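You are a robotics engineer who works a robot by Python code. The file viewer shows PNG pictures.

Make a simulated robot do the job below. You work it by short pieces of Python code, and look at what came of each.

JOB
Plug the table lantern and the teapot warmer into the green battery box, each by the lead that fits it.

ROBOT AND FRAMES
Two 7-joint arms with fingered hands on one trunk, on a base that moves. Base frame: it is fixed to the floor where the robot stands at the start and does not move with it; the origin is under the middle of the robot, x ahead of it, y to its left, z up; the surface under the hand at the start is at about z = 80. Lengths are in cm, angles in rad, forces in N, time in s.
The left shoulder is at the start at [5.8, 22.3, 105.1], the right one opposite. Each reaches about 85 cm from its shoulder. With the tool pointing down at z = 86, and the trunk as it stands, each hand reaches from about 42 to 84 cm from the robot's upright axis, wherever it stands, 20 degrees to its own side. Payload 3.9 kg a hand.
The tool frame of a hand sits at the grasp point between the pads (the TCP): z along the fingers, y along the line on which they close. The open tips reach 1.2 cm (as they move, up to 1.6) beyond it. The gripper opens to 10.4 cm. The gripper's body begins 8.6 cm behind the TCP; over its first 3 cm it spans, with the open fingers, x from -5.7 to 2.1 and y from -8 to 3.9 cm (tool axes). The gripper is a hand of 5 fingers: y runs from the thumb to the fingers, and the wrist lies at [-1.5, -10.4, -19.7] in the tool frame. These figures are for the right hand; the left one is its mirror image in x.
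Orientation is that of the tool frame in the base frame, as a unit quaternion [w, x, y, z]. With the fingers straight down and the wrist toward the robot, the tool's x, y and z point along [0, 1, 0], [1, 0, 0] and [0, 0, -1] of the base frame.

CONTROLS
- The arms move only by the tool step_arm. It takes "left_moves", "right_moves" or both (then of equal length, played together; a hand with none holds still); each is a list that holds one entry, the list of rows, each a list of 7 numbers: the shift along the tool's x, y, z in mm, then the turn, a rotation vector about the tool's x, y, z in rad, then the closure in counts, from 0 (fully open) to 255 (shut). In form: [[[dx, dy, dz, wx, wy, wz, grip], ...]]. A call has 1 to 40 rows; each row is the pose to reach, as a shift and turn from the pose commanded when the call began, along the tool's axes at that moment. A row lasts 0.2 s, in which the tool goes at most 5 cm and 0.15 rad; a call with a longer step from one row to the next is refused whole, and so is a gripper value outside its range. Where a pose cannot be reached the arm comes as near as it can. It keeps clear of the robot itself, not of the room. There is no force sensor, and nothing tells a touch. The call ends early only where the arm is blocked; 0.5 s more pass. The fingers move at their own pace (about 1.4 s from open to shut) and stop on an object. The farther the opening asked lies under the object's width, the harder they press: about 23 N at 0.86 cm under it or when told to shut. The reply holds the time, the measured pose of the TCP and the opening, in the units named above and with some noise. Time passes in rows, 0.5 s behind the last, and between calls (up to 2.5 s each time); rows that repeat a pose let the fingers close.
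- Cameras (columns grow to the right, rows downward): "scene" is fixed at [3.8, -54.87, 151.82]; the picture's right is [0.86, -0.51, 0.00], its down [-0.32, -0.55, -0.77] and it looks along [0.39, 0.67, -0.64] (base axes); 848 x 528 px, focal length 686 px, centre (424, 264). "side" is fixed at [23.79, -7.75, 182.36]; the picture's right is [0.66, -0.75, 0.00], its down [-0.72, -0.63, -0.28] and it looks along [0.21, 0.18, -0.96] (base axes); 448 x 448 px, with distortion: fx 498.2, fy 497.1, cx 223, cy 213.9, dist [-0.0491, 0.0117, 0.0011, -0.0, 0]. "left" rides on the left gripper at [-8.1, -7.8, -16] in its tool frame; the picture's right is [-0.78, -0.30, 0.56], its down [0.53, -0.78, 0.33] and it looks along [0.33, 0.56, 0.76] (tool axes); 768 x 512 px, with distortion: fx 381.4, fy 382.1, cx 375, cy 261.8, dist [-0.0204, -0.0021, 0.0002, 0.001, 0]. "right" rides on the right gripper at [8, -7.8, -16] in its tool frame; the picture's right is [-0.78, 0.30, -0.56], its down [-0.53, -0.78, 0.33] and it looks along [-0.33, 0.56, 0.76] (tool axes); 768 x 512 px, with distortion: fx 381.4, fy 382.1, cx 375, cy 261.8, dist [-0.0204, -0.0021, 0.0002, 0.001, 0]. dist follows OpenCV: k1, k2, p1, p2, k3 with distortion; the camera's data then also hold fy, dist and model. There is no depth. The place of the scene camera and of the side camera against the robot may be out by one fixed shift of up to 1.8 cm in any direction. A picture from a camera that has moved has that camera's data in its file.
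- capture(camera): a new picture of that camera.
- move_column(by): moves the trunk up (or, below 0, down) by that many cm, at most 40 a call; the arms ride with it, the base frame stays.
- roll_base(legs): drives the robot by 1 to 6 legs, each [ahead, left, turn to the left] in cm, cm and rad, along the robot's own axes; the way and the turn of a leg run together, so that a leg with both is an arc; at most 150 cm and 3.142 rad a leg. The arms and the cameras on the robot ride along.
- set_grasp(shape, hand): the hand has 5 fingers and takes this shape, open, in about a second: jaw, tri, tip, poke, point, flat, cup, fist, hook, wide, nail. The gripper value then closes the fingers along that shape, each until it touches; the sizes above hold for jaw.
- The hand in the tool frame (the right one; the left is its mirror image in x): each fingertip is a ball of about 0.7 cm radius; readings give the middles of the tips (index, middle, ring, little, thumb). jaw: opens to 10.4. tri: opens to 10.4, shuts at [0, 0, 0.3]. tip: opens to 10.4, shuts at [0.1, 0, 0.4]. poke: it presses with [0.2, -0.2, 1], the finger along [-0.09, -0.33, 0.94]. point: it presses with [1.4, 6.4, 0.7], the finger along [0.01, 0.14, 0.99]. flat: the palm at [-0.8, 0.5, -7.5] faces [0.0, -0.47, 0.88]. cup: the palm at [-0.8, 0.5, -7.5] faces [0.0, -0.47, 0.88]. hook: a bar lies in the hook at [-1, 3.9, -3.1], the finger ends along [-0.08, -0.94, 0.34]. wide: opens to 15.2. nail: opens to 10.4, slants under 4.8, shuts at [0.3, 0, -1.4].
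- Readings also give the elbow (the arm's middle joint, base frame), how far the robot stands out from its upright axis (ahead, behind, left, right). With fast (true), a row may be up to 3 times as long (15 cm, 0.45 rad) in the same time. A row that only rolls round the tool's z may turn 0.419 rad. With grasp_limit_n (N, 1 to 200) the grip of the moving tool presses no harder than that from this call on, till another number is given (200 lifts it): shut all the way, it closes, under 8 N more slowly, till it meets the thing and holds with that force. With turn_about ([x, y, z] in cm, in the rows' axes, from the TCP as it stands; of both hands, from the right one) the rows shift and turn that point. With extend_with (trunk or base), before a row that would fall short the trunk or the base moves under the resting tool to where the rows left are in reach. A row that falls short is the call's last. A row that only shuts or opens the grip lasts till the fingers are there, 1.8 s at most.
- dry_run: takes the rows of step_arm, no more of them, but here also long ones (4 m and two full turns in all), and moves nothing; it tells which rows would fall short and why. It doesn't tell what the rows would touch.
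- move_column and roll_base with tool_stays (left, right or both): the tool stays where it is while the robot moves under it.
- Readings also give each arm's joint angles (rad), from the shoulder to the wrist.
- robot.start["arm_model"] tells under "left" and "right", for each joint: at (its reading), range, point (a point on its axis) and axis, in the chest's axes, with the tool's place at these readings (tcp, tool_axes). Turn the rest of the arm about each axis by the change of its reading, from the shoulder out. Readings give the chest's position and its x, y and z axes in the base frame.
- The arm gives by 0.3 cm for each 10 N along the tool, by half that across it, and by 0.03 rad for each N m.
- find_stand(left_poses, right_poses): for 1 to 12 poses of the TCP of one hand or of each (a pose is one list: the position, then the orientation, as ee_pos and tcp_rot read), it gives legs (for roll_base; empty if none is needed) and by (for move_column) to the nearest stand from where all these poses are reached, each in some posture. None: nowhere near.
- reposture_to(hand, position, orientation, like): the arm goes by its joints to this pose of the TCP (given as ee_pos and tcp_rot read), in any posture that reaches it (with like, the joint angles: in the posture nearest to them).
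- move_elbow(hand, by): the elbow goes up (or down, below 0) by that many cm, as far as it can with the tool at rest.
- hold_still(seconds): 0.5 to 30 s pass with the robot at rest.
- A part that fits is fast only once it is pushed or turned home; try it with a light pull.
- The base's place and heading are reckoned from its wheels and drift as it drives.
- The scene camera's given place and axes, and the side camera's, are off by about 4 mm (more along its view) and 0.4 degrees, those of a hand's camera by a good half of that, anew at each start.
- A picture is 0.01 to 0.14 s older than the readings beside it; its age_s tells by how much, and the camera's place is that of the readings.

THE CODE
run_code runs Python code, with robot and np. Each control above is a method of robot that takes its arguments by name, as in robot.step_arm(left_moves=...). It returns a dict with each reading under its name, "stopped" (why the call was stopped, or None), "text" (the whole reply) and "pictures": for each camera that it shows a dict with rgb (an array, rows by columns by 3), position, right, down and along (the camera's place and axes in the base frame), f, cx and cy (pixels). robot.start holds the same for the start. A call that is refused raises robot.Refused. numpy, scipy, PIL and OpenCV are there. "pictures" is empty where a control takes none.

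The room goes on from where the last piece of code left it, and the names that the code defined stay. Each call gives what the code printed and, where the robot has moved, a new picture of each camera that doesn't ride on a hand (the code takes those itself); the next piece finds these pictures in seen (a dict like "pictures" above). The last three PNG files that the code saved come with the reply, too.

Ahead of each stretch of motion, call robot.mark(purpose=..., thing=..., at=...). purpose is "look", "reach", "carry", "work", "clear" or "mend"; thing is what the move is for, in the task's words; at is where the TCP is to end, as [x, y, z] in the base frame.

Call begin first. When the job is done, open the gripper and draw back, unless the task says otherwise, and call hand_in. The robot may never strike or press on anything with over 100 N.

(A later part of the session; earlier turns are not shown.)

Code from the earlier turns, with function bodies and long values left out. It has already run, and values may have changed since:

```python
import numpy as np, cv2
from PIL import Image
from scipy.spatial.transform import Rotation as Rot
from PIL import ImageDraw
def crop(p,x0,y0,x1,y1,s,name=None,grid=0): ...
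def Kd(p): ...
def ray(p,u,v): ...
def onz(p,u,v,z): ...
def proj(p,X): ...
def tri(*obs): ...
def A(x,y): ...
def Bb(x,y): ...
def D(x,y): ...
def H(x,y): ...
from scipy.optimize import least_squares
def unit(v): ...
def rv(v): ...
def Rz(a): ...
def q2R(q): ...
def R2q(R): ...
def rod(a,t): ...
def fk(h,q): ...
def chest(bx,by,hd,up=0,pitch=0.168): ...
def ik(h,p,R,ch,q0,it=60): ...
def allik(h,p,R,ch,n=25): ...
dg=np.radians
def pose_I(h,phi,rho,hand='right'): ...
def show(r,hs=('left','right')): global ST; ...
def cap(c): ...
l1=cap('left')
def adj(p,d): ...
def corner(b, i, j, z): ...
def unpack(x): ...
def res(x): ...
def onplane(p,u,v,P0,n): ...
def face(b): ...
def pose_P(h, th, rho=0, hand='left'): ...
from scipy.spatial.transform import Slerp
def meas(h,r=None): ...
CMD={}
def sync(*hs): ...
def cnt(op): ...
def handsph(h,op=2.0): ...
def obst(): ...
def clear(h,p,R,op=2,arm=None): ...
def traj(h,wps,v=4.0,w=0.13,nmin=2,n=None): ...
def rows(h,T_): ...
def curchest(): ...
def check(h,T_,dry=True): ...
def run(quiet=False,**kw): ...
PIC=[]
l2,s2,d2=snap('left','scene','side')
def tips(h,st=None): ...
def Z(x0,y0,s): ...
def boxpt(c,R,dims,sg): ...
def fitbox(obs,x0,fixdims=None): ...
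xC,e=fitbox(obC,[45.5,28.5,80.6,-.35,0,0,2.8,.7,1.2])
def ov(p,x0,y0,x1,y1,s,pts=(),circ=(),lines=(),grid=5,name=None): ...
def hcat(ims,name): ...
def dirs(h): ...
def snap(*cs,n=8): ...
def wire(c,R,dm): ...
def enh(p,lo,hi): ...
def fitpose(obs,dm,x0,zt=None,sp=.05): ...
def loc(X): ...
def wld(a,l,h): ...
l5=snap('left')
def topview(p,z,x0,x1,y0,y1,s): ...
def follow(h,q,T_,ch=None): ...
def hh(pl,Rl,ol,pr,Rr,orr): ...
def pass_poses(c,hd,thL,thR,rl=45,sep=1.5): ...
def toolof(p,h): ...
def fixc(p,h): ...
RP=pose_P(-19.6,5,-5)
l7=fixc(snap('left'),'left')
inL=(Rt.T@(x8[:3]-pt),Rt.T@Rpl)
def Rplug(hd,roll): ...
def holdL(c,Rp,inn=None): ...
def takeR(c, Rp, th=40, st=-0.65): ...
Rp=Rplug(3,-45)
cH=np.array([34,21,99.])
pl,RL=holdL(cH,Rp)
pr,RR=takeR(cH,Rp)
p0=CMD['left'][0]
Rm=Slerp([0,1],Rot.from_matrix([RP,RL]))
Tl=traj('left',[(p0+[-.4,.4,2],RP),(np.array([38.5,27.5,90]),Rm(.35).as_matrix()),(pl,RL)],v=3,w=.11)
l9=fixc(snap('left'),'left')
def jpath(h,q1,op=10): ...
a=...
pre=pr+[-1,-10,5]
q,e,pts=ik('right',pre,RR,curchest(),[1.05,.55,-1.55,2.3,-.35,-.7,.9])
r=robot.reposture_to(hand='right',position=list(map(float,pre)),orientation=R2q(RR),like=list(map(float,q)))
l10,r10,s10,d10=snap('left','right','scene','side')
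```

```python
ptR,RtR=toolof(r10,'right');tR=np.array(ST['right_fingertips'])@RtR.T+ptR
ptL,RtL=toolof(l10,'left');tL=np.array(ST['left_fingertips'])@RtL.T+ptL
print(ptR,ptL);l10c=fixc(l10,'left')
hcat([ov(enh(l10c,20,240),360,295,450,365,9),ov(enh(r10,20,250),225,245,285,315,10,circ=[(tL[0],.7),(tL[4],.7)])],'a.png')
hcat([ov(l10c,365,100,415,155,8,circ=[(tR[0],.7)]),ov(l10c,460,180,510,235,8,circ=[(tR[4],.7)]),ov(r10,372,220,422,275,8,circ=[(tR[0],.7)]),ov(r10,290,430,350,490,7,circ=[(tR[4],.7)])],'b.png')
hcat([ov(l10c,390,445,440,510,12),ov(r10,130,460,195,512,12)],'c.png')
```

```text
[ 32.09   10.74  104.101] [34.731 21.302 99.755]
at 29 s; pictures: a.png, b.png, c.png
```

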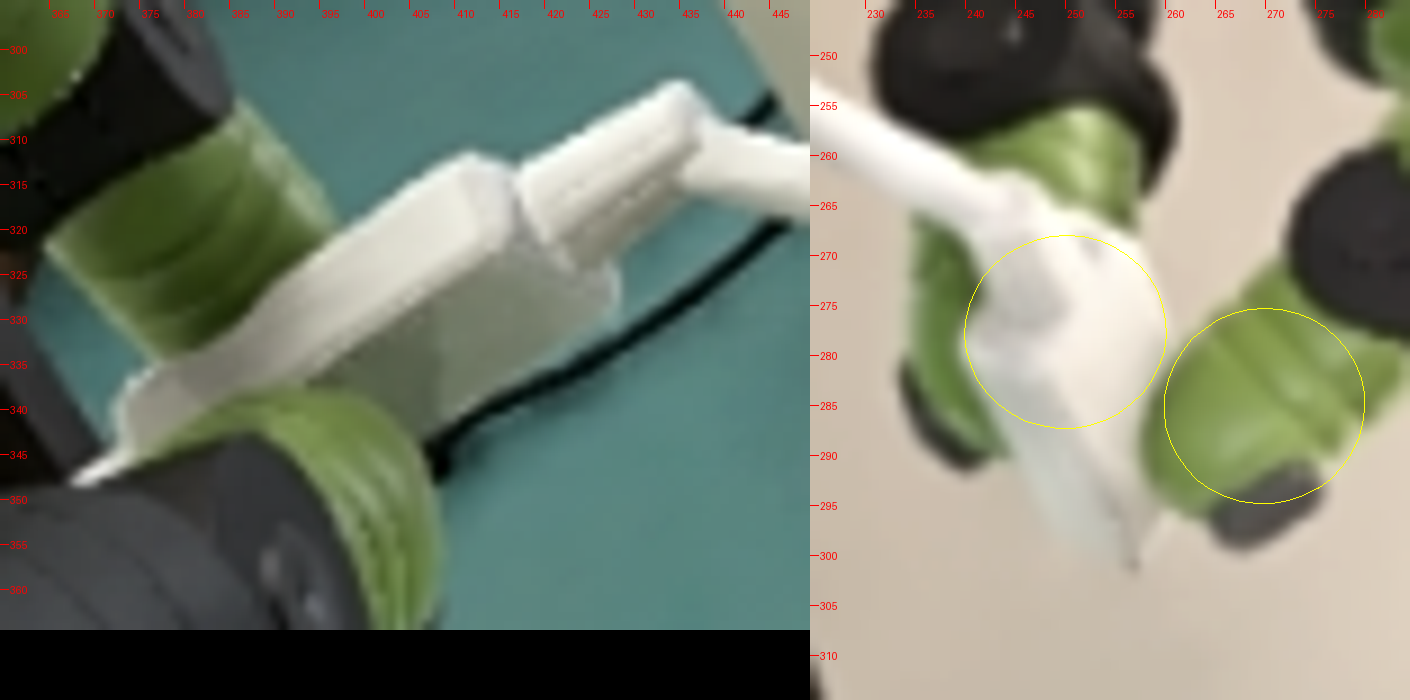

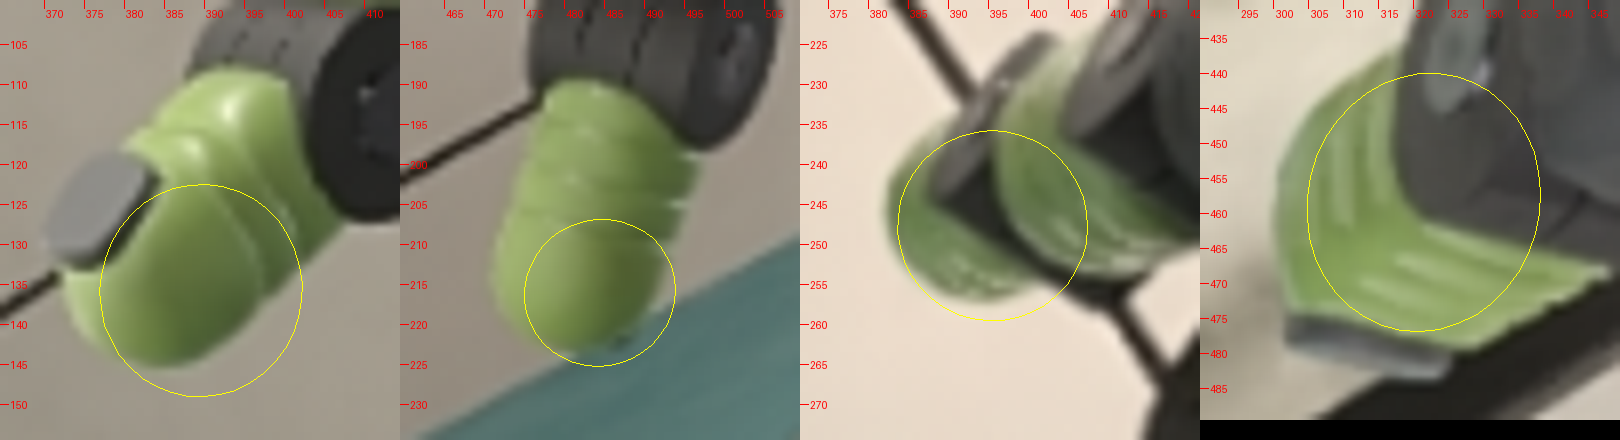

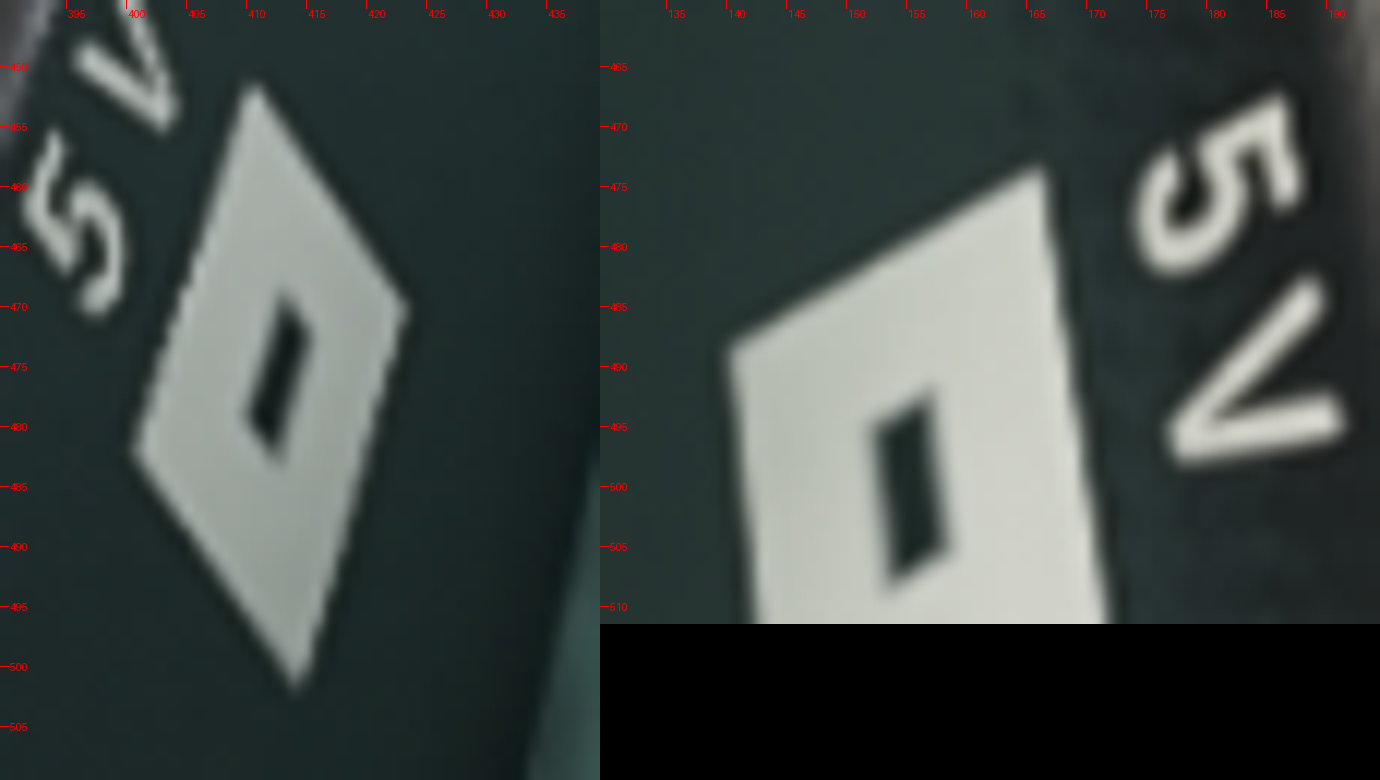

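```python
from scipy.spatial import ConvexHull
from scipy.ndimage import map_coordinates, gaussian_filter
_s=[unit([a,b,c]) for a in(0,.6,1) for b in(0,.6,1) for c in(0,.6,1) if max(a,b,c)==1]
_S=np.array(_s);_G=np.array([(a,b,c) for a in(-1,1) for b in(-1,1) for c in(-1,1)])
def rbox(c,dm,r): return (np.array(c)+_G[:,None]*((np.array(dm)/2-r)+r*_S[None])).reshape(-1,3)
_a=np.linspace(0,2*np.pi,20,endpoint=False)
def cone(x0,x1,r0,r1): return np.r_[np.c_[np.full(20,x0),r0*np.cos(_a),r0*np.sin(_a)],np.c_[np.full(20,x1),r1*np.cos(_a),r1*np.sin(_a)]]
def flatplug(d): # L,t,w,relief length,r0,r1,tip length,tip t,tip w,edge radius
    return [rbox([0,0,0],d[:3],d[9]),cone(-d[0]/2,-d[0]/2-d[3],d[4],d[5]),rbox([d[0]/2+d[6]/2-.05,0,0],[d[6]+.1,d[7],d[8]],.03)]
def samples(p,parts,c,R,step=1.2):
    U=[proj(p,q@R.T+c) for q in parts];Hs=[ConvexHull(u) for u in U];out=[]
    for k,(u,Hl) in enumerate(zip(U,Hs)):
        v=Hl.vertices;per=0
        for i,j in zip(v,np.roll(v,-1)):
            e=u[j]-u[i];Ln=np.linalg.norm(e);nr=np.array([e[1],-e[0]])/max(Ln,1e-9)
            while per<Ln:
                t=per/Ln;x=u[i]+t*e;per+=step
                if all(m==k or (Hs[m].equations[:,:2]@x+Hs[m].equations[:,2]).max()>1.2 for m in range(len(U))): out.append((k,i,j,t,x,nr))
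            per-=Ln
    return out
def whiteness(p):
    f=p['rgb'].astype(float);return f.min(2)-0.5*(f.max(2)-f.min(2))
def edges(p,S,rng=3,mask=None,thr=9,sign=1,feat=whiteness,inner=None):
    F=feat(p)*sign;ts=np.arange(-rng-1,rng+1.01,.25);out=[]
    for k,i,j,t,x,nr in S:
        if mask is not None and not mask(x,k): continue
        X=x+ts[:,None]*nr;f=map_coordinates(F,[X[:,1],X[:,0]],order=1,mode='nearest')
        g=-(f[4:]-f[:-4]);tt=ts[2:-2];m=int(np.argmax(g*np.exp(-.5*(tt/(rng*1.2))**2)))
        if g[m]<thr or m<2 or m>len(g)-3: continue
        a,b=max(m-5,0),min(m+6,len(g));w=np.clip(g[a:b]-.4*g[m],0,None);t0=(w*tt[a:b]).sum()/w.sum()
        y=x+t0*nr
        if inner is not None:
            yi=y-1.5*nr;col=[map_coordinates(p['rgb'][...,ch].astype(float),[[yi[1]],[yi[0]]],order=1,mode='nearest')[0] for ch in range(3)]
            if not inner(np.array(col)): continue
        out.append((k,i,j,t,y,nr))
    return out
def iswhite(c): return c.min()>70 and c.min()/c.max()>.8
def eres(p,parts,c,R,Ed):
    if not Ed: return np.zeros(0)
    X=np.array([parts[k][i]*(1-t)+parts[k][j]*t for k,i,j,t,y,nr in Ed])@R.T+c
    return ((proj(p,X)-np.array([e[4] for e in Ed]))*np.array([e[5] for e in Ed])).sum(1)
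def hullov(p,parts,c,R,s=10,Ed=(),pad=10,lo=20,hi=240,circ=()):
    U=np.concatenate([proj(p,q@R.T+c) for q in parts]);x0,y0=np.maximum(U.min(0)-pad,0).astype(int);x1,y1=np.minimum(U.max(0)+pad,p['rgb'].shape[1::-1]).astype(int)
    Ls=[]
    for q in parts:
        X=q@R.T+c;v=ConvexHull(proj(p,X)).vertices;Ls.append(X[np.r_[v,v[0]]])
    im=ov(enh(p,lo,hi),x0,y0,x1,y1,s,lines=Ls,circ=circ);d=ImageDraw.Draw(im)
    for e in Ed: a,b=(e[4][0]-x0+.5)*s,(e[4][1]-y0+.5)*s;d.ellipse([a-1.5,b-1.5,a+1.5,b+1.5],fill=(0,0,255))
    return im
def eul(a): return Rot.from_euler('ZYX',a).as_matrix()
dCm=np.array([2.7,.73,1.1,1.0,.33,.25,.65,.25,.83,.1])
views=[fixc(l1,'left'),fixc(l2,'left'),fixc(l5,'left'),l7]
X=np.r_[dCm,xC[:3]-[.1,.05,0],xC[3],0,0, wld(-.03,-.84,.62),dg(-23),0,0, wld(-.1,-.95,.62),dg(-19.6),0,0, 0,0,0]
def poses(X): return [(X[10:13]+X[28:31],eul(X[13:16])),(X[10:13],eul(X[13:16])),(X[16:19],eul(X[19:22])),(X[22:25],eul(X[25:28]))]
msk=[None,None,lambda x,k:not(x[0]<392 and x[1]<322),lambda x,k:not(x[1]>349 and x[0]>380)]
for it in range(5):
    parts=flatplug(X[:10]);ED=[edges(p,samples(p,parts,*po),3 if it<3 else 1.5,m,inner=iswhite) for p,po,m in zip(views,poses(X),msk)]
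    def f(X):
        parts=flatplug(X[:10]);r=[eres(p,parts,*po,Ed)/.4 for p,po,Ed in zip(views,poses(X),ED)]
        return np.r_[np.concatenate(r),(X[:10]-dCm)/.1,X[[14,15,20,21,26,27]]/.005,(X[[18,24]]-X[12])/.06,X[28:31]/.08]
    s=least_squares(f,X,loss='soft_l1');X=s.x
print(X[:10],loc(X[10:13]),X[28:31],np.median(np.abs(s.fun))*.4,[len(e) for e in ED]);dCm=X[:10].copy();PC=flatplug(dCm)
hcat([hullov(p,PC,*po,7,Ed) for p,po,Ed in zip(views,poses(X),ED)],'a.png')
```

```text
[2.776 0.734 1.28  1.002 0.351 0.259 0.569 0.17  0.528 0.165] [ 0.1   -0.07   0.561] [ 0.313 -0.014  0.007] 0.08268264434422351 [76, 85, 76, 118]
at 29 s; pictures: a.png
```

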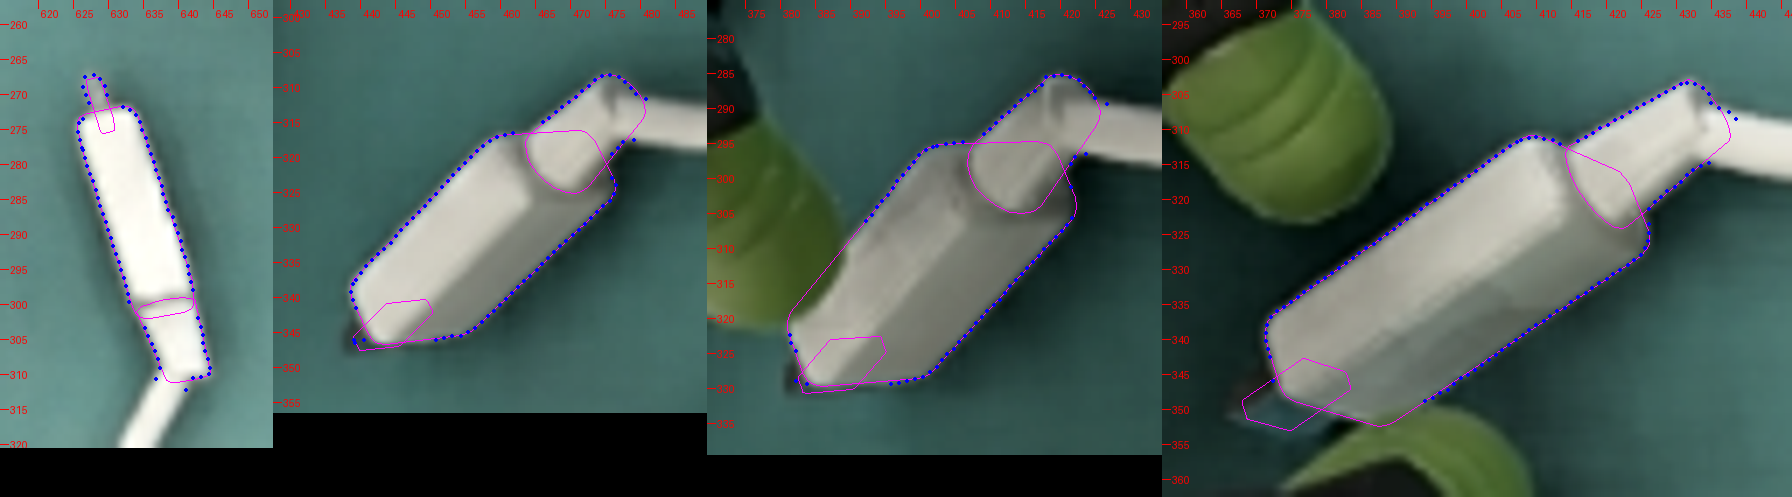

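```python
dCm[6:9]=[.68,.25,.83];PC=flatplug(dCm)
def fitplug(views,parts,c,R,tipsW=None,ax=1,masks=None,its=5,inner=iswhite,so=.2,thr=9,feat=whiteness,sign=1,rng0=4,use=(0,1),st=.06):
    # views[0] is the reference; the others may shift by a small offset
    n=len(views);off=np.zeros((n,3));masks=masks or [None]*n;c=np.array(c,float)
    for it in range(its):
        ED=[edges(p,[q for q in samples(p,parts,c+o,R) if q[0] in use],rng0 if it<2 else 2 if it<its-1 else 1.25,m,thr=thr,inner=inner,feat=feat,sign=sign) for p,o,m in zip(views,off,masks)]
        def f(x):
            R2=rv(x[3:6])@R;o=np.r_[np.zeros(3),x[6:]].reshape(-1,3)
            r=[eres(p,parts,x[:3]+oo,R2,Ed)/.4 for p,oo,Ed in zip(views,o,ED)]+[x[6:]/so,x[3:6]/1.,(x[:3]-c)/3]
            if tipsW is not None:
                tt=(tipsW-x[:3])@R2;r+=[[tt[:,ax].mean()/st],np.delete(tt[0]-tt[1],ax)/.2]
            return np.concatenate(r)
        s=least_squares(f,np.r_[c,0,0,0,off[1:].ravel()],loss='soft_l1');c=s.x[:3];R=rv(s.x[3:6])@R;off[1:]=s.x[6:].reshape(-1,3)
    sg=np.sqrt(np.diag(np.linalg.inv(s.jac.T@s.jac)))
    print('fit c',c,'ypr',np.degrees(Rot.from_matrix(R).as_euler('ZYX')),'off',off[1:].ravel(),'n',[len(e) for e in ED],'med',round(float(np.median(np.abs(s.fun)))*.4,2),'sig',sg[:3],np.degrees(sg[3:6]))
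    return c,R,off,ED
c0=ptL+RtL@inL[0];R0=RtL@inL[1]@Rz(dg(14))
mL=lambda x,k:not(x[1]>336 and x[0]<409)
c,R,off,ED=fitplug([l10c],PC,c0,R0,tL[[0,4]],masks=[mL],its=7)
c,R,off2,ED=fitplug([l10c,r10],PC,c,R,tL[[0,4]],masks=[mL,None],its=6,thr=6)
print('tips',(tL[[0,4]]-c)@R)
hcat([hullov(l10c,PC,c,R,9,ED[0]),hullov(r10,PC,c+off2[1],R,11,ED[1],lo=80,hi=255)],'a.png')
cH,RH=c,R
pr,RR=takeR(cH,RH,40,-.75);print(pr,RR[:,2],hh(ptL,RtL,.4,pr,RR,2.0),hh(ptL,RtL,1.6,pr,RR,1.0))
Tr=traj('right',[(pr-RR[:,2]*4.5+[0,-1,1],RR,cnt(2.2)),(pr-RR[:,2]*2.5,RR,cnt(2.2)),(pr,RR,cnt(2.2))],v=2);check('right',Tr)
```

```text
fit c [33.758 21.125 99.438] ypr [ 15.624  10.926 -36.925] off [] n [101] med 0.22 sig [0.076 0.117 0.052] [1.21  0.701 2.   ]
fit c [33.724 21.256 99.483] ypr [ 21.259   8.991 -36.903] off [-0.113  0.084 -0.113] n [101, 22] med 0.23 sig [0.067 0.099 0.046] [1.058 0.495 0.816]
tips [[ 0.683 -1.112 -0.161]
 [ 0.758  0.524 -0.225]]
[32.927 20.716 99.795] [ 0.303  0.775 -0.555] (0.53, array([ 0.   , -1.259, -1.5  ]), array([-0. ,  1.7,  0.3])) (0.82, array([ 0.   , -1.743, -1.5  ]), array([-0. ,  1.2,  0.3]))
right 8 rows; clear {} q [ 0.971  0.339 -1.5    1.933 -0.384 -0.166  1.085] e 0.0 elbow [ 27.207 -31.369 101.953]
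every row is in reach
right fingertips at the last pose, as now bent (base frame): [[32.4, 24.4, 104.3], [32.4, 16.7, 102.4], [33.7, 15.6, 102.9], [34.5, 14.8, 103.5], [33.6, 17.2, 94.9]]
at 29 s; pictures: scene, side, a.png
```

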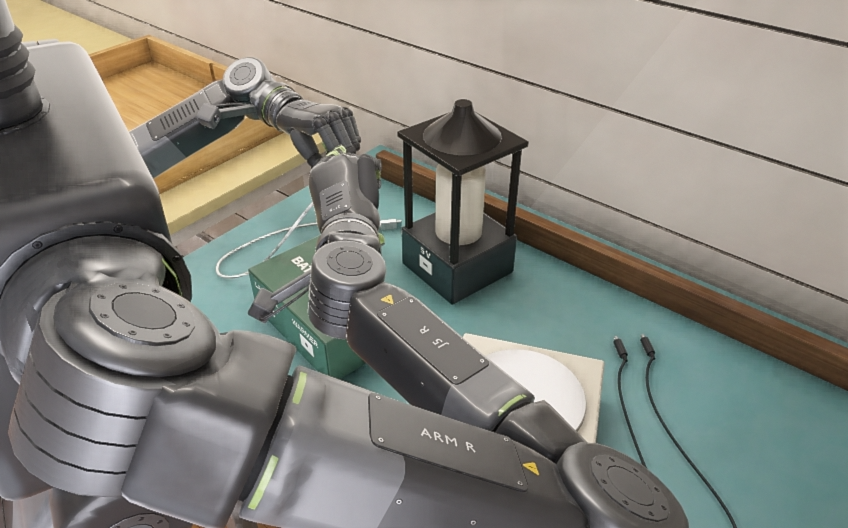

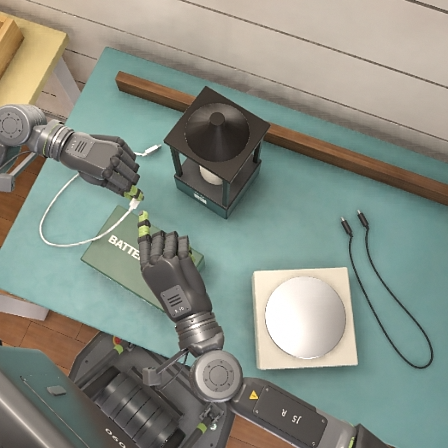

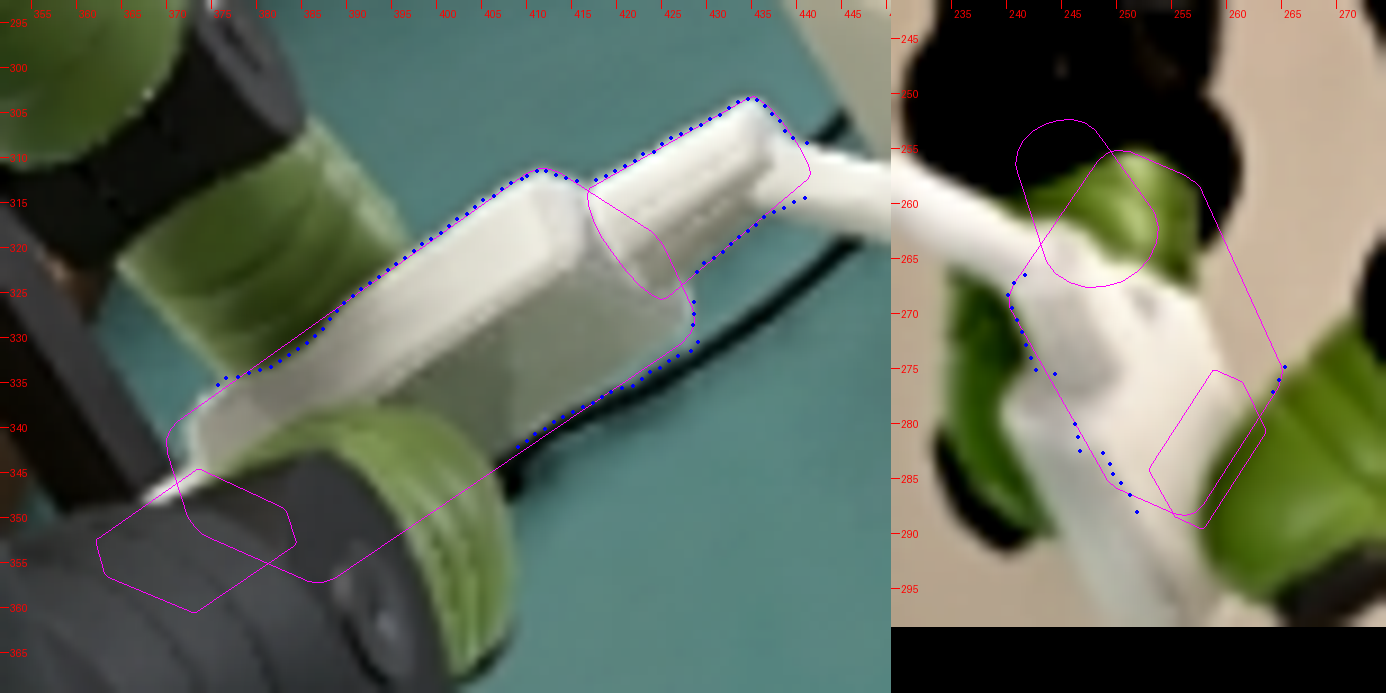

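```python
def fitpts(obs,c,R,so=.15,prior=1.):
    vs=list({id(o[0]):o[0] for o in obs}.values());ix={id(p):i for i,p in enumerate(vs)}
    def f(x):
        R2=rv(x[3:6])@R;o=np.r_[np.zeros(3),x[6:]].reshape(-1,3)
        return np.concatenate([proj(p,x[:3]+o[ix[id(p)]]+R2@np.array(X))[0]-uv for p,X,uv in obs]+[x[6:]/so,x[3:6]/prior])
    s=least_squares(f,np.r_[c,np.zeros(3*len(vs))]);R2=rv(s.x[3:6])@R
    print('pts c',s.x[:3],np.degrees(Rot.from_matrix(R2).as_euler('ZYX')),s.x[6:],'max',np.abs(s.fun).max().round(2));return s.x[:3],R2
hC_=np.array([1.34,.32,.59])
ob=[(l10c,[-2.39,0,0],(437.3,308.8)),(l10c,hC_*[-1,-1,1],(412.3,310.8)),(l10c,hC_*[-1,1,-1],(429.3,327.8)),(l10c,hC_*[1,-1,1],(371.7,337.6)),(l10c,hC_*[-1,1,1],(415.6,321)),
    (r10,[-2.39,0,0],(244,264.5)),(r10,hC_*[-1,1,-1],(239.3,279)),(r10,hC_*[-1,-1,1],(257.3,268.5)),(r10,hC_*[-1,-1,-1],(247,282.5)),(r10,[2.07,0,-.41],(257,301))]
c,R=fitpts(ob,cH,RH)
c,R,off2,ED=fitplug([l10c,r10],PC,c,R,None,masks=[lambda x,k:mL(x,k) or x[0]<373,lambda x,k:not(x[0]>255 and x[1]>275 and x[1]<295)],its=6,thr=6,rng0=2.5)
print('tips',(tL[[0,4]]-c)@R)
hcat([hullov(l10c,PC,c,R,9,ED[0]),hullov(r10,PC,c+off2[1],R,11,ED[1],lo=80,hi=255)],'a.png')
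```

```text
pts c [34.083 20.679 99.267] [ 16.707   9.277 -36.702] [-0.11   0.034 -0.226] max 1.5
fit c [33.991 20.855 99.304] ypr [ 22.508   8.293 -33.99 ] off [0.532 0.219 0.034] n [105, 33] med 0.35 sig [0.054 0.076 0.035] [1.15  0.49  0.864]
tips [[ 0.55  -0.825  0.278]
 [ 0.639  0.804  0.134]]
at 29 s; pictures: a.png
```

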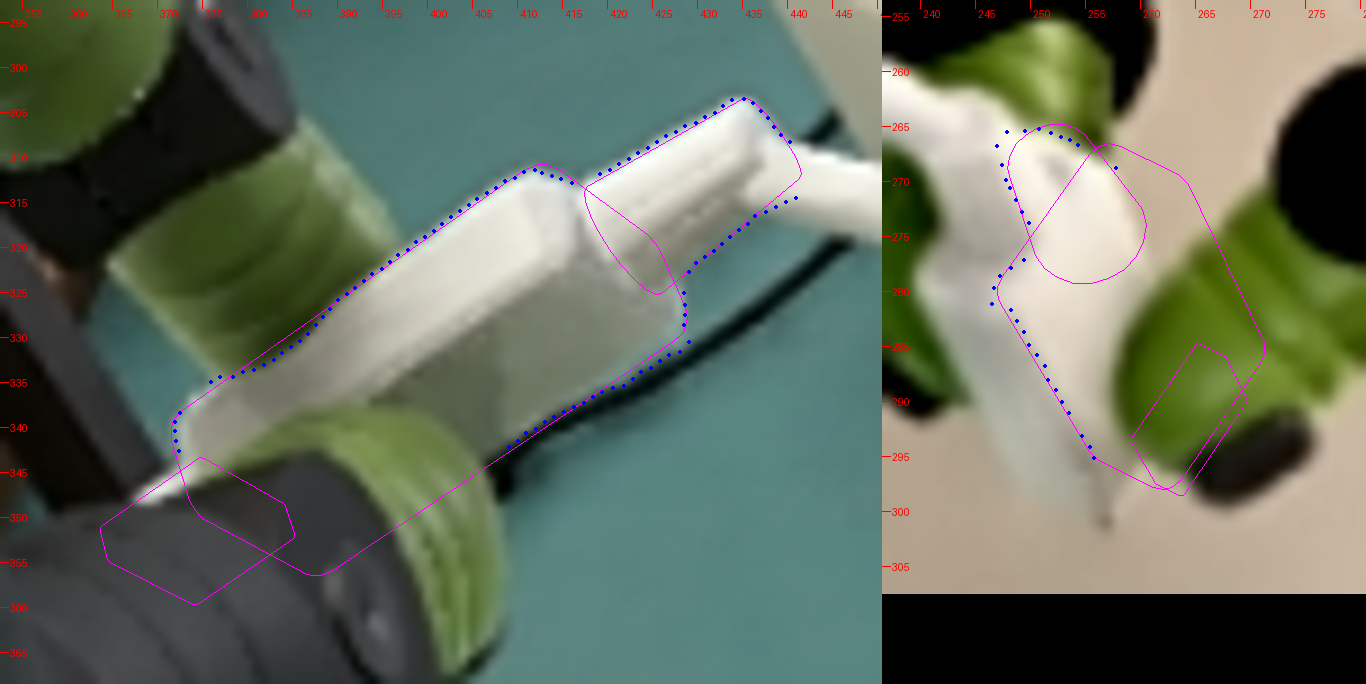

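```python
cH,RH=fitpts(ob,cH,RH);offR=np.array([-.11,.034,-.226])
hcat([hullov(l10c,PC,cH,RH,9),hullov(r10,PC,cH+offR,RH,11,lo=80,hi=255)],'a.png')
print('tips',(tL[[0,4]]-cH)@RH)
pr,RR=takeR(cH,RH,40,-.75);print(pr,RR[:,2],hh(ptL,RtL,.4,pr,RR,2.0),hh(ptL,RtL,1.6,pr,RR,1.0))
Tr=traj('right',[(pr-RR[:,2]*6+[0,-1,1],RR,cnt(3.5)),(pr-RR[:,2]*2.3,RR,cnt(2.2))],v=1.6);check('right',Tr)
print([hh(ptL,RtL,.4,p,R_,10.33*(1-g/255))[0] for p,R_,g in Tr])
```

```text
pts c [34.083 20.679 99.267] [ 16.707   9.277 -36.702] [-0.11   0.034 -0.226] max 1.5
tips [[ 0.543 -0.656  0.434]
 [ 0.525  0.98   0.345]]
[33.248 20.204 99.582] [ 0.36   0.749 -0.555] (0.33, array([-0.133,  1.393, -1.033]), array([-0. ,  1.7,  0.3])) (0.79, array([0. , 1.5, 0.3]), array([-0. ,  1.2,  0.3]))
right 8 rows; clear {} q [ 0.967  0.401 -1.507  2.054 -0.398 -0.303  1.095] e 0.0 elbow [ 26.614 -33.302 102.182]
every row is in reach
right fingertips at the last pose, as now bent (base frame): [[32.2, 22.2, 105.3], [31.6, 14.5, 103.5], [32.8, 13.3, 104.0], [33.6, 12.4, 104.6], [32.8, 15.0, 96.0]]
[6.82, 6.43, 5.8, 5.02, 3.87, 2.6, 1.78, 1.35]
at 29 s; pictures: scene, side, a.png
```

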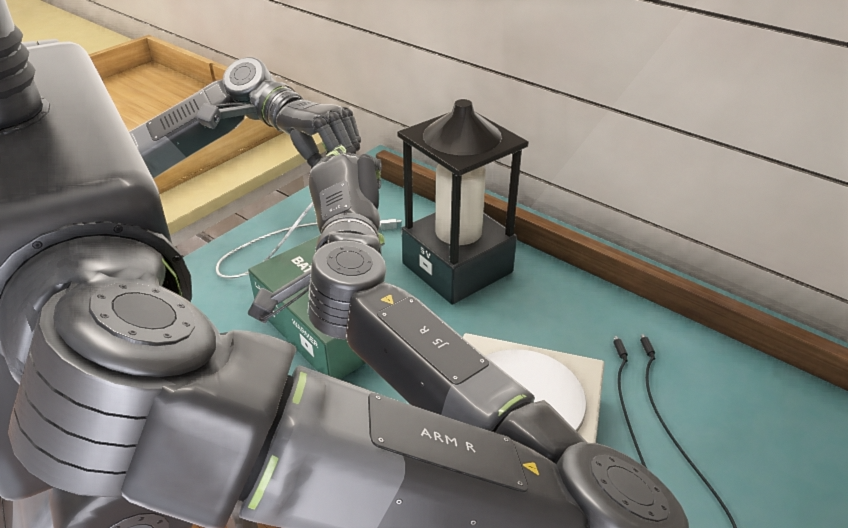

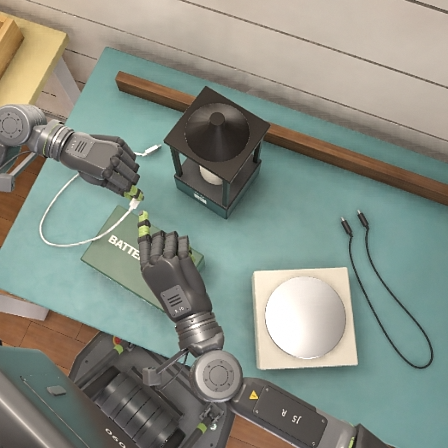

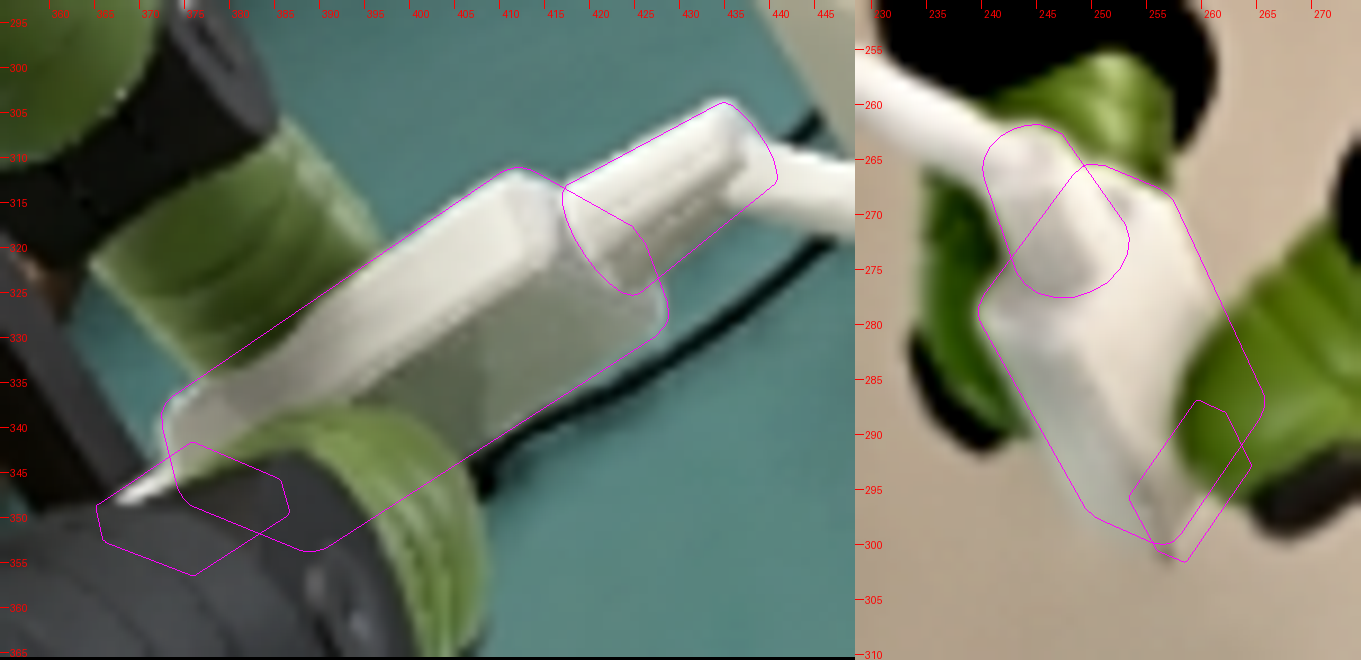

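```python
Tr=traj('right',[(pr-RR[:,2]*6+[0,-1,1],RR),(pr-RR[:,2]*2.0,RR)],n=10)
Tr=[(p,R_,min(cnt(2.2),38*(i+1))) for i,(p,R_,g) in enumerate(Tr)]
run(right=Tr)
def both():
    l,r=snap('left','right');ptL,RtL=toolof(l,'left');ptR,RtR=toolof(r,'right')
    return fixc(l,'left'),fixc(r,'right'),np.array(ST['left_fingertips'])[[0,4]]@RtL.T+ptL,np.array(ST['right_fingertips'])[[0,4]]@RtR.T+ptR
l11,r11,tL,tR=both()
hcat([hullov(l11,PC,cH,RH,6,pad=50,circ=[(x,.7) for x in tR]),hullov(r11,PC,cH+offR,RH,6,pad=50,circ=[(x,.7) for x in np.r_[tL,tR]])],'a.png')
print((tR-cH)@RH)
```

```text
t 32.0 stopped None
right [32.72, 18.75, 100.88] [0.175, 0.061, 0.881, 0.436] open 2.04 
  tips [[-0.08, 1.84, 0.37], [-0.93, -0.35, -4.75], [-2.48, -0.74, -5.45], [-3.62, -0.78, -6.2], [0.03, -1.9, 0.3]] 
  q [0.976, 0.4, -1.508, 2.059, -0.384, -0.312, 1.089] elbow [27.36, -33.01, 102.26]
right err [0.192 0.045 0.187] rot [-4.  2. -3.] mrad open 2.04
[[-1.807 -1.656  1.937]
 [-1.959 -1.633 -1.802]]
at 32 s; pictures: scene, side, a.png
```

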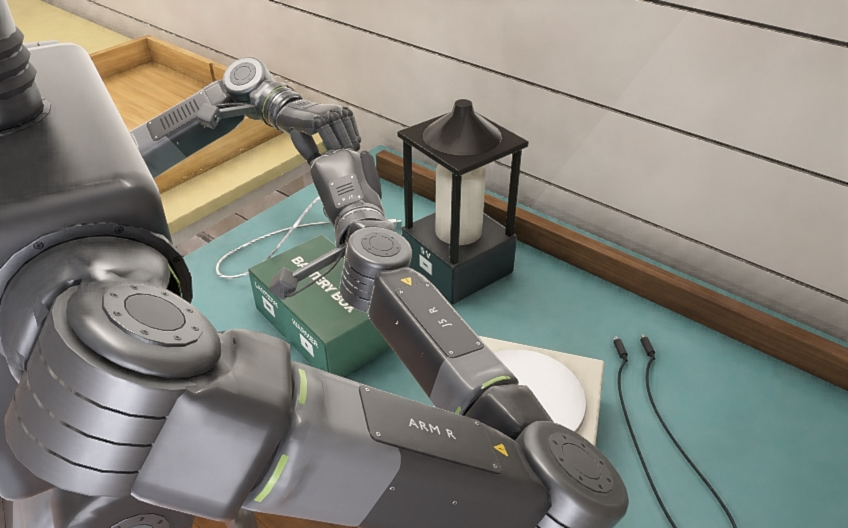

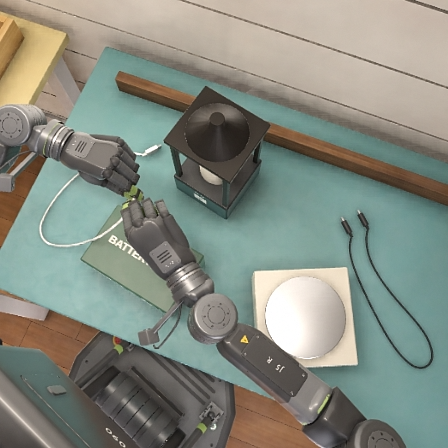

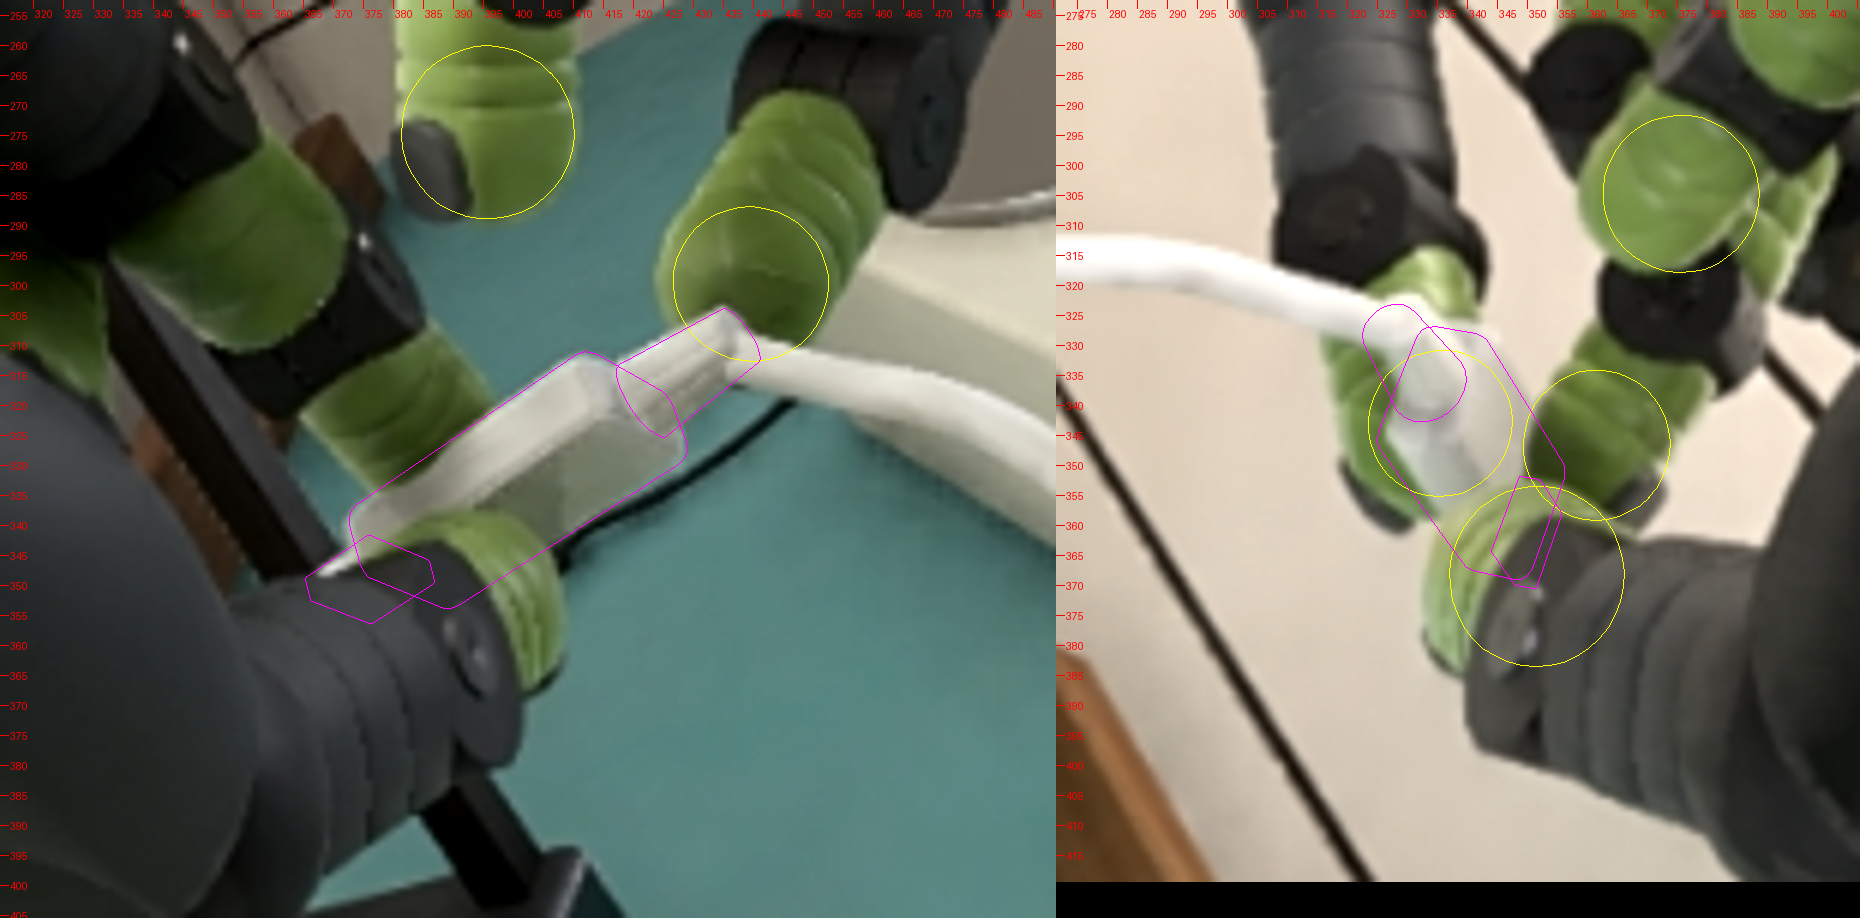

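```python
def shifted(p,o):
    q=dict(p);q['position']=p['position']-o;return q
o11=offR+(0.5*r11['right']+1.5*r11['down'])*21/381
r11s=shifted(r11,o11)
ti,e1=tri((l11,395,274.3),(r11s,371.3,304.8));tt,e2=tri((l11,436.8,297),(r11s,347.3,369))
print((np.array([ti,tt])-cH)@RH,e1,e2,'read',(tR-cH)@RH)
mid=(np.array([ti,tt]).mean(0)-cH)@RH
goal=np.array([-.7,0,0]);dlt=RH@(goal-mid);print(mid,dlt)
p1=CMD['right'][0]+dlt
print(hh(*toolof(PIC[-2],'left'),.4,p1+[.1,0,.15],RR,2.0))
print(robot.dry_run(right_moves=[rows('right',traj('right',[(p1,RR)],n=4))])['text'][:200])
```

```text
[[-1.84  -1.581  2.08 ]
 [-1.971 -1.661 -1.626]] [0.01, 0.01] [0.08, 0.08] read [[-1.807 -1.656  1.937]
 [-1.959 -1.633 -1.802]]
[-1.905 -1.621  0.227] [ 0.627  1.404 -1.33 ]
(0.34, array([-0.133,  1.393, -1.033]), array([-0. ,  1.7,  0.3]))
every row is in reach
right fingertips at the last pose, as now bent (base frame): [[33.2, 21.5, 100.6], [32.3, 16.1, 101.9], [33.5, 14.9, 102.5], [34.3, 14.0, 103.1], [33.4, 19.2, 97.7]]
at 32 s; pictures: scene, side
```

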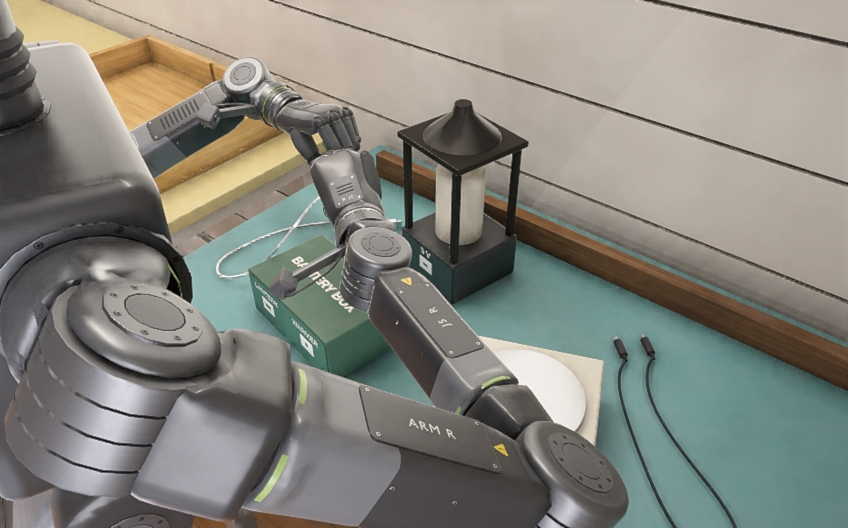

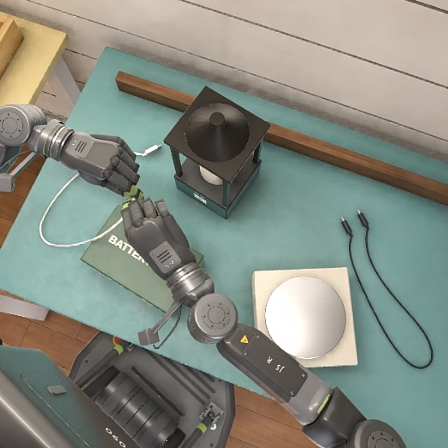

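```python
goal=np.array([-.62,-.05,0]);p1=CMD['right'][0]+RH@(goal-mid)
run(right=traj('right',[(p1,RR)],n=4))
l12,r12,tL,tR=both()
exp_=np.array([ti,tt])+RH@(goal-mid)
hcat([hullov(l12,PC,cH,RH,8,pad=22,circ=[(x,.7) for x in exp_]),hullov(r12,PC,cH+o11,RH,9,pad=25,circ=[(x+o11,.7) for x in exp_])],'a.png')
print((tR-cH)@RH,(exp_-cH)@RH)
```

```text
t 33.2 stopped None
right [33.46, 20.08, 99.45] [0.176, 0.062, 0.881, 0.435] open 2.06 
  tips [[-0.08, 1.84, 0.37], [-0.93, -0.35, -4.75], [-2.48, -0.74, -5.45], [-3.62, -0.78, -6.2], [0.03, -1.9, 0.3]] 
  q [0.942, 0.354, -1.497, 1.99, -0.407, -0.283, 1.08] elbow [26.45, -31.72, 101.01]
right err [ 0.214 -0.014  0.07 ] rot [-5.  1. -6.] mrad open 2.06
[[-0.738  0.03   1.76 ]
 [-0.89   0.047 -1.979]] [[-0.554 -0.01   1.853]
 [-0.686 -0.09  -1.853]]
at 33 s; pictures: scene, side, a.png
```

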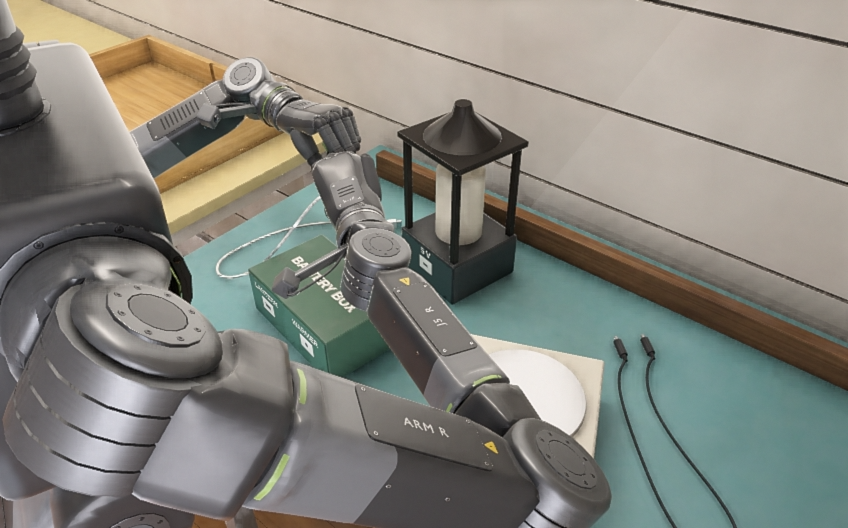

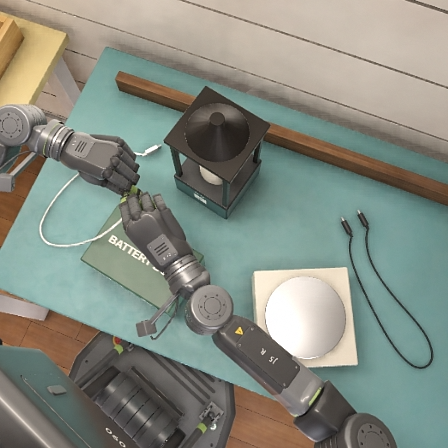

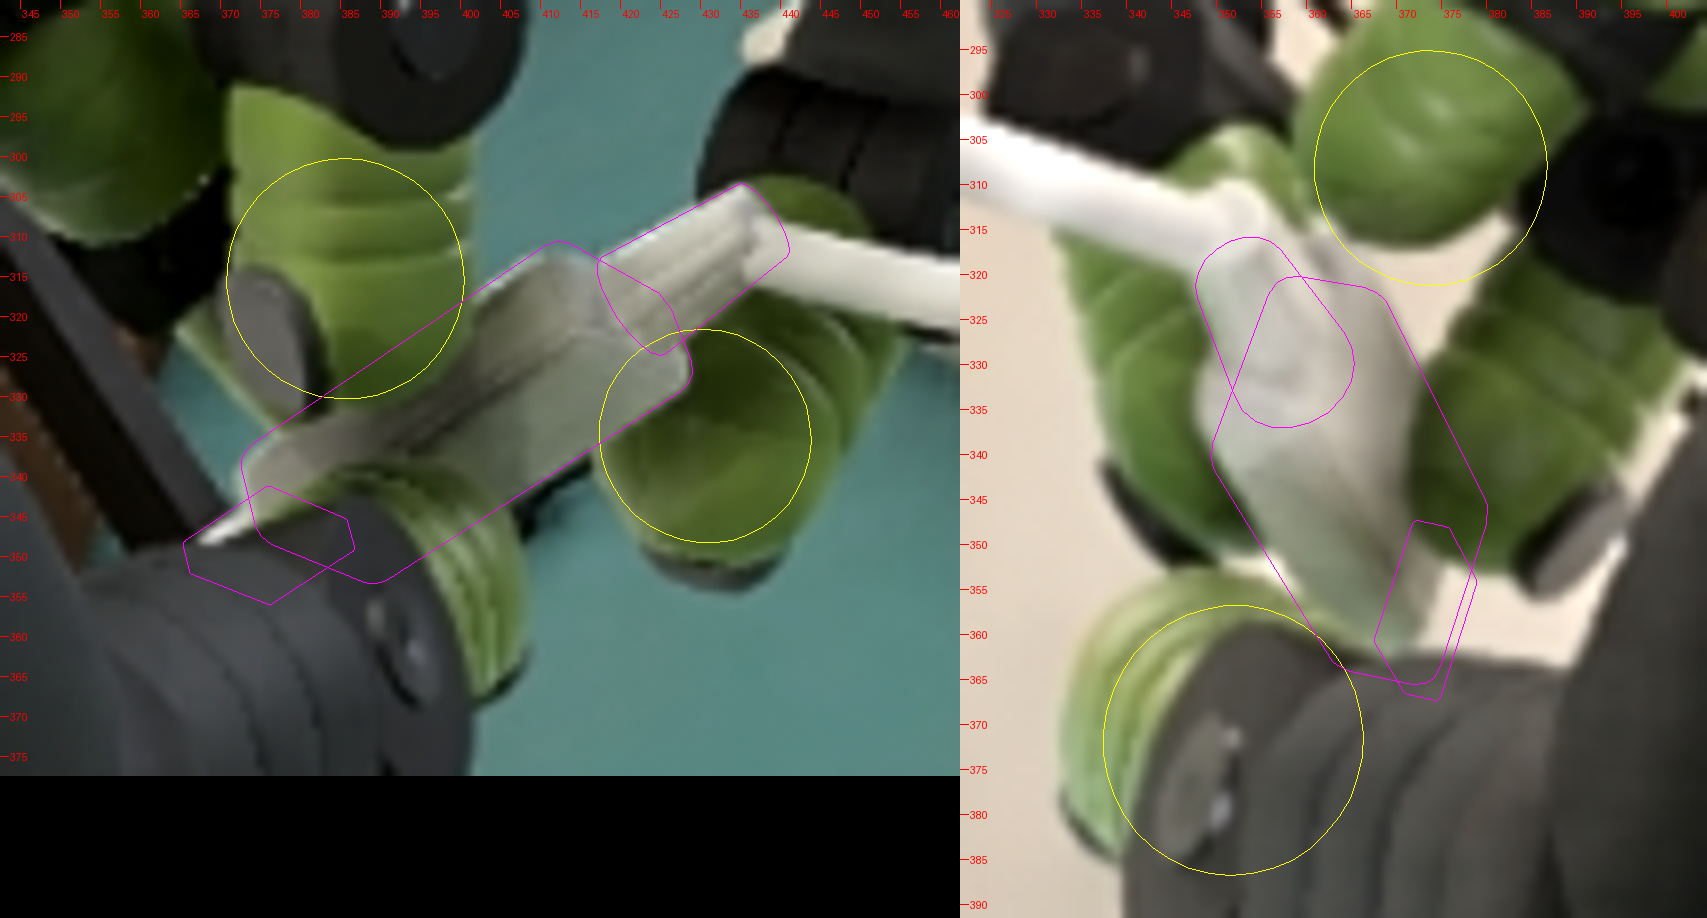

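```python
run(right=[(CMD['right'][0],RR,255)],grasp_limit_n=16)
l13,r13,tL,tR=both()
hcat([hullov(l13,PC,cH,RH,8,pad=22),hullov(r13,PC,cH+o11,RH,9,pad=25)],'a.png')
print((tR-cH)@RH,(tL-cH)@RH,ST['left_opening'])
```

```text
t 34.6 stopped None
right [33.45, 20.1, 99.48] [0.176, 0.062, 0.881, 0.435] open 0.62 
  tips [[0.17, 1.03, 0.37], [-0.91, -0.33, -5.26], [-2.34, -0.64, -5.96], [-3.65, -0.73, -6.6], [0.01, -1.17, 0.35]] 
  q [0.942, 0.353, -1.497, 1.99, -0.405, -0.283, 1.08] elbow [27.01, -31.65, 101.02]
right err [0.204 0.006 0.1  ] rot [-5.  1. -6.] mrad open 0.62
[[-0.958  0.192  0.984]
 [-0.861  0.073 -1.216]] [[ 0.551 -0.692  0.5  ]
 [ 0.529  0.967  0.296]] 0.63
at 35 s; pictures: scene, side, a.png
```

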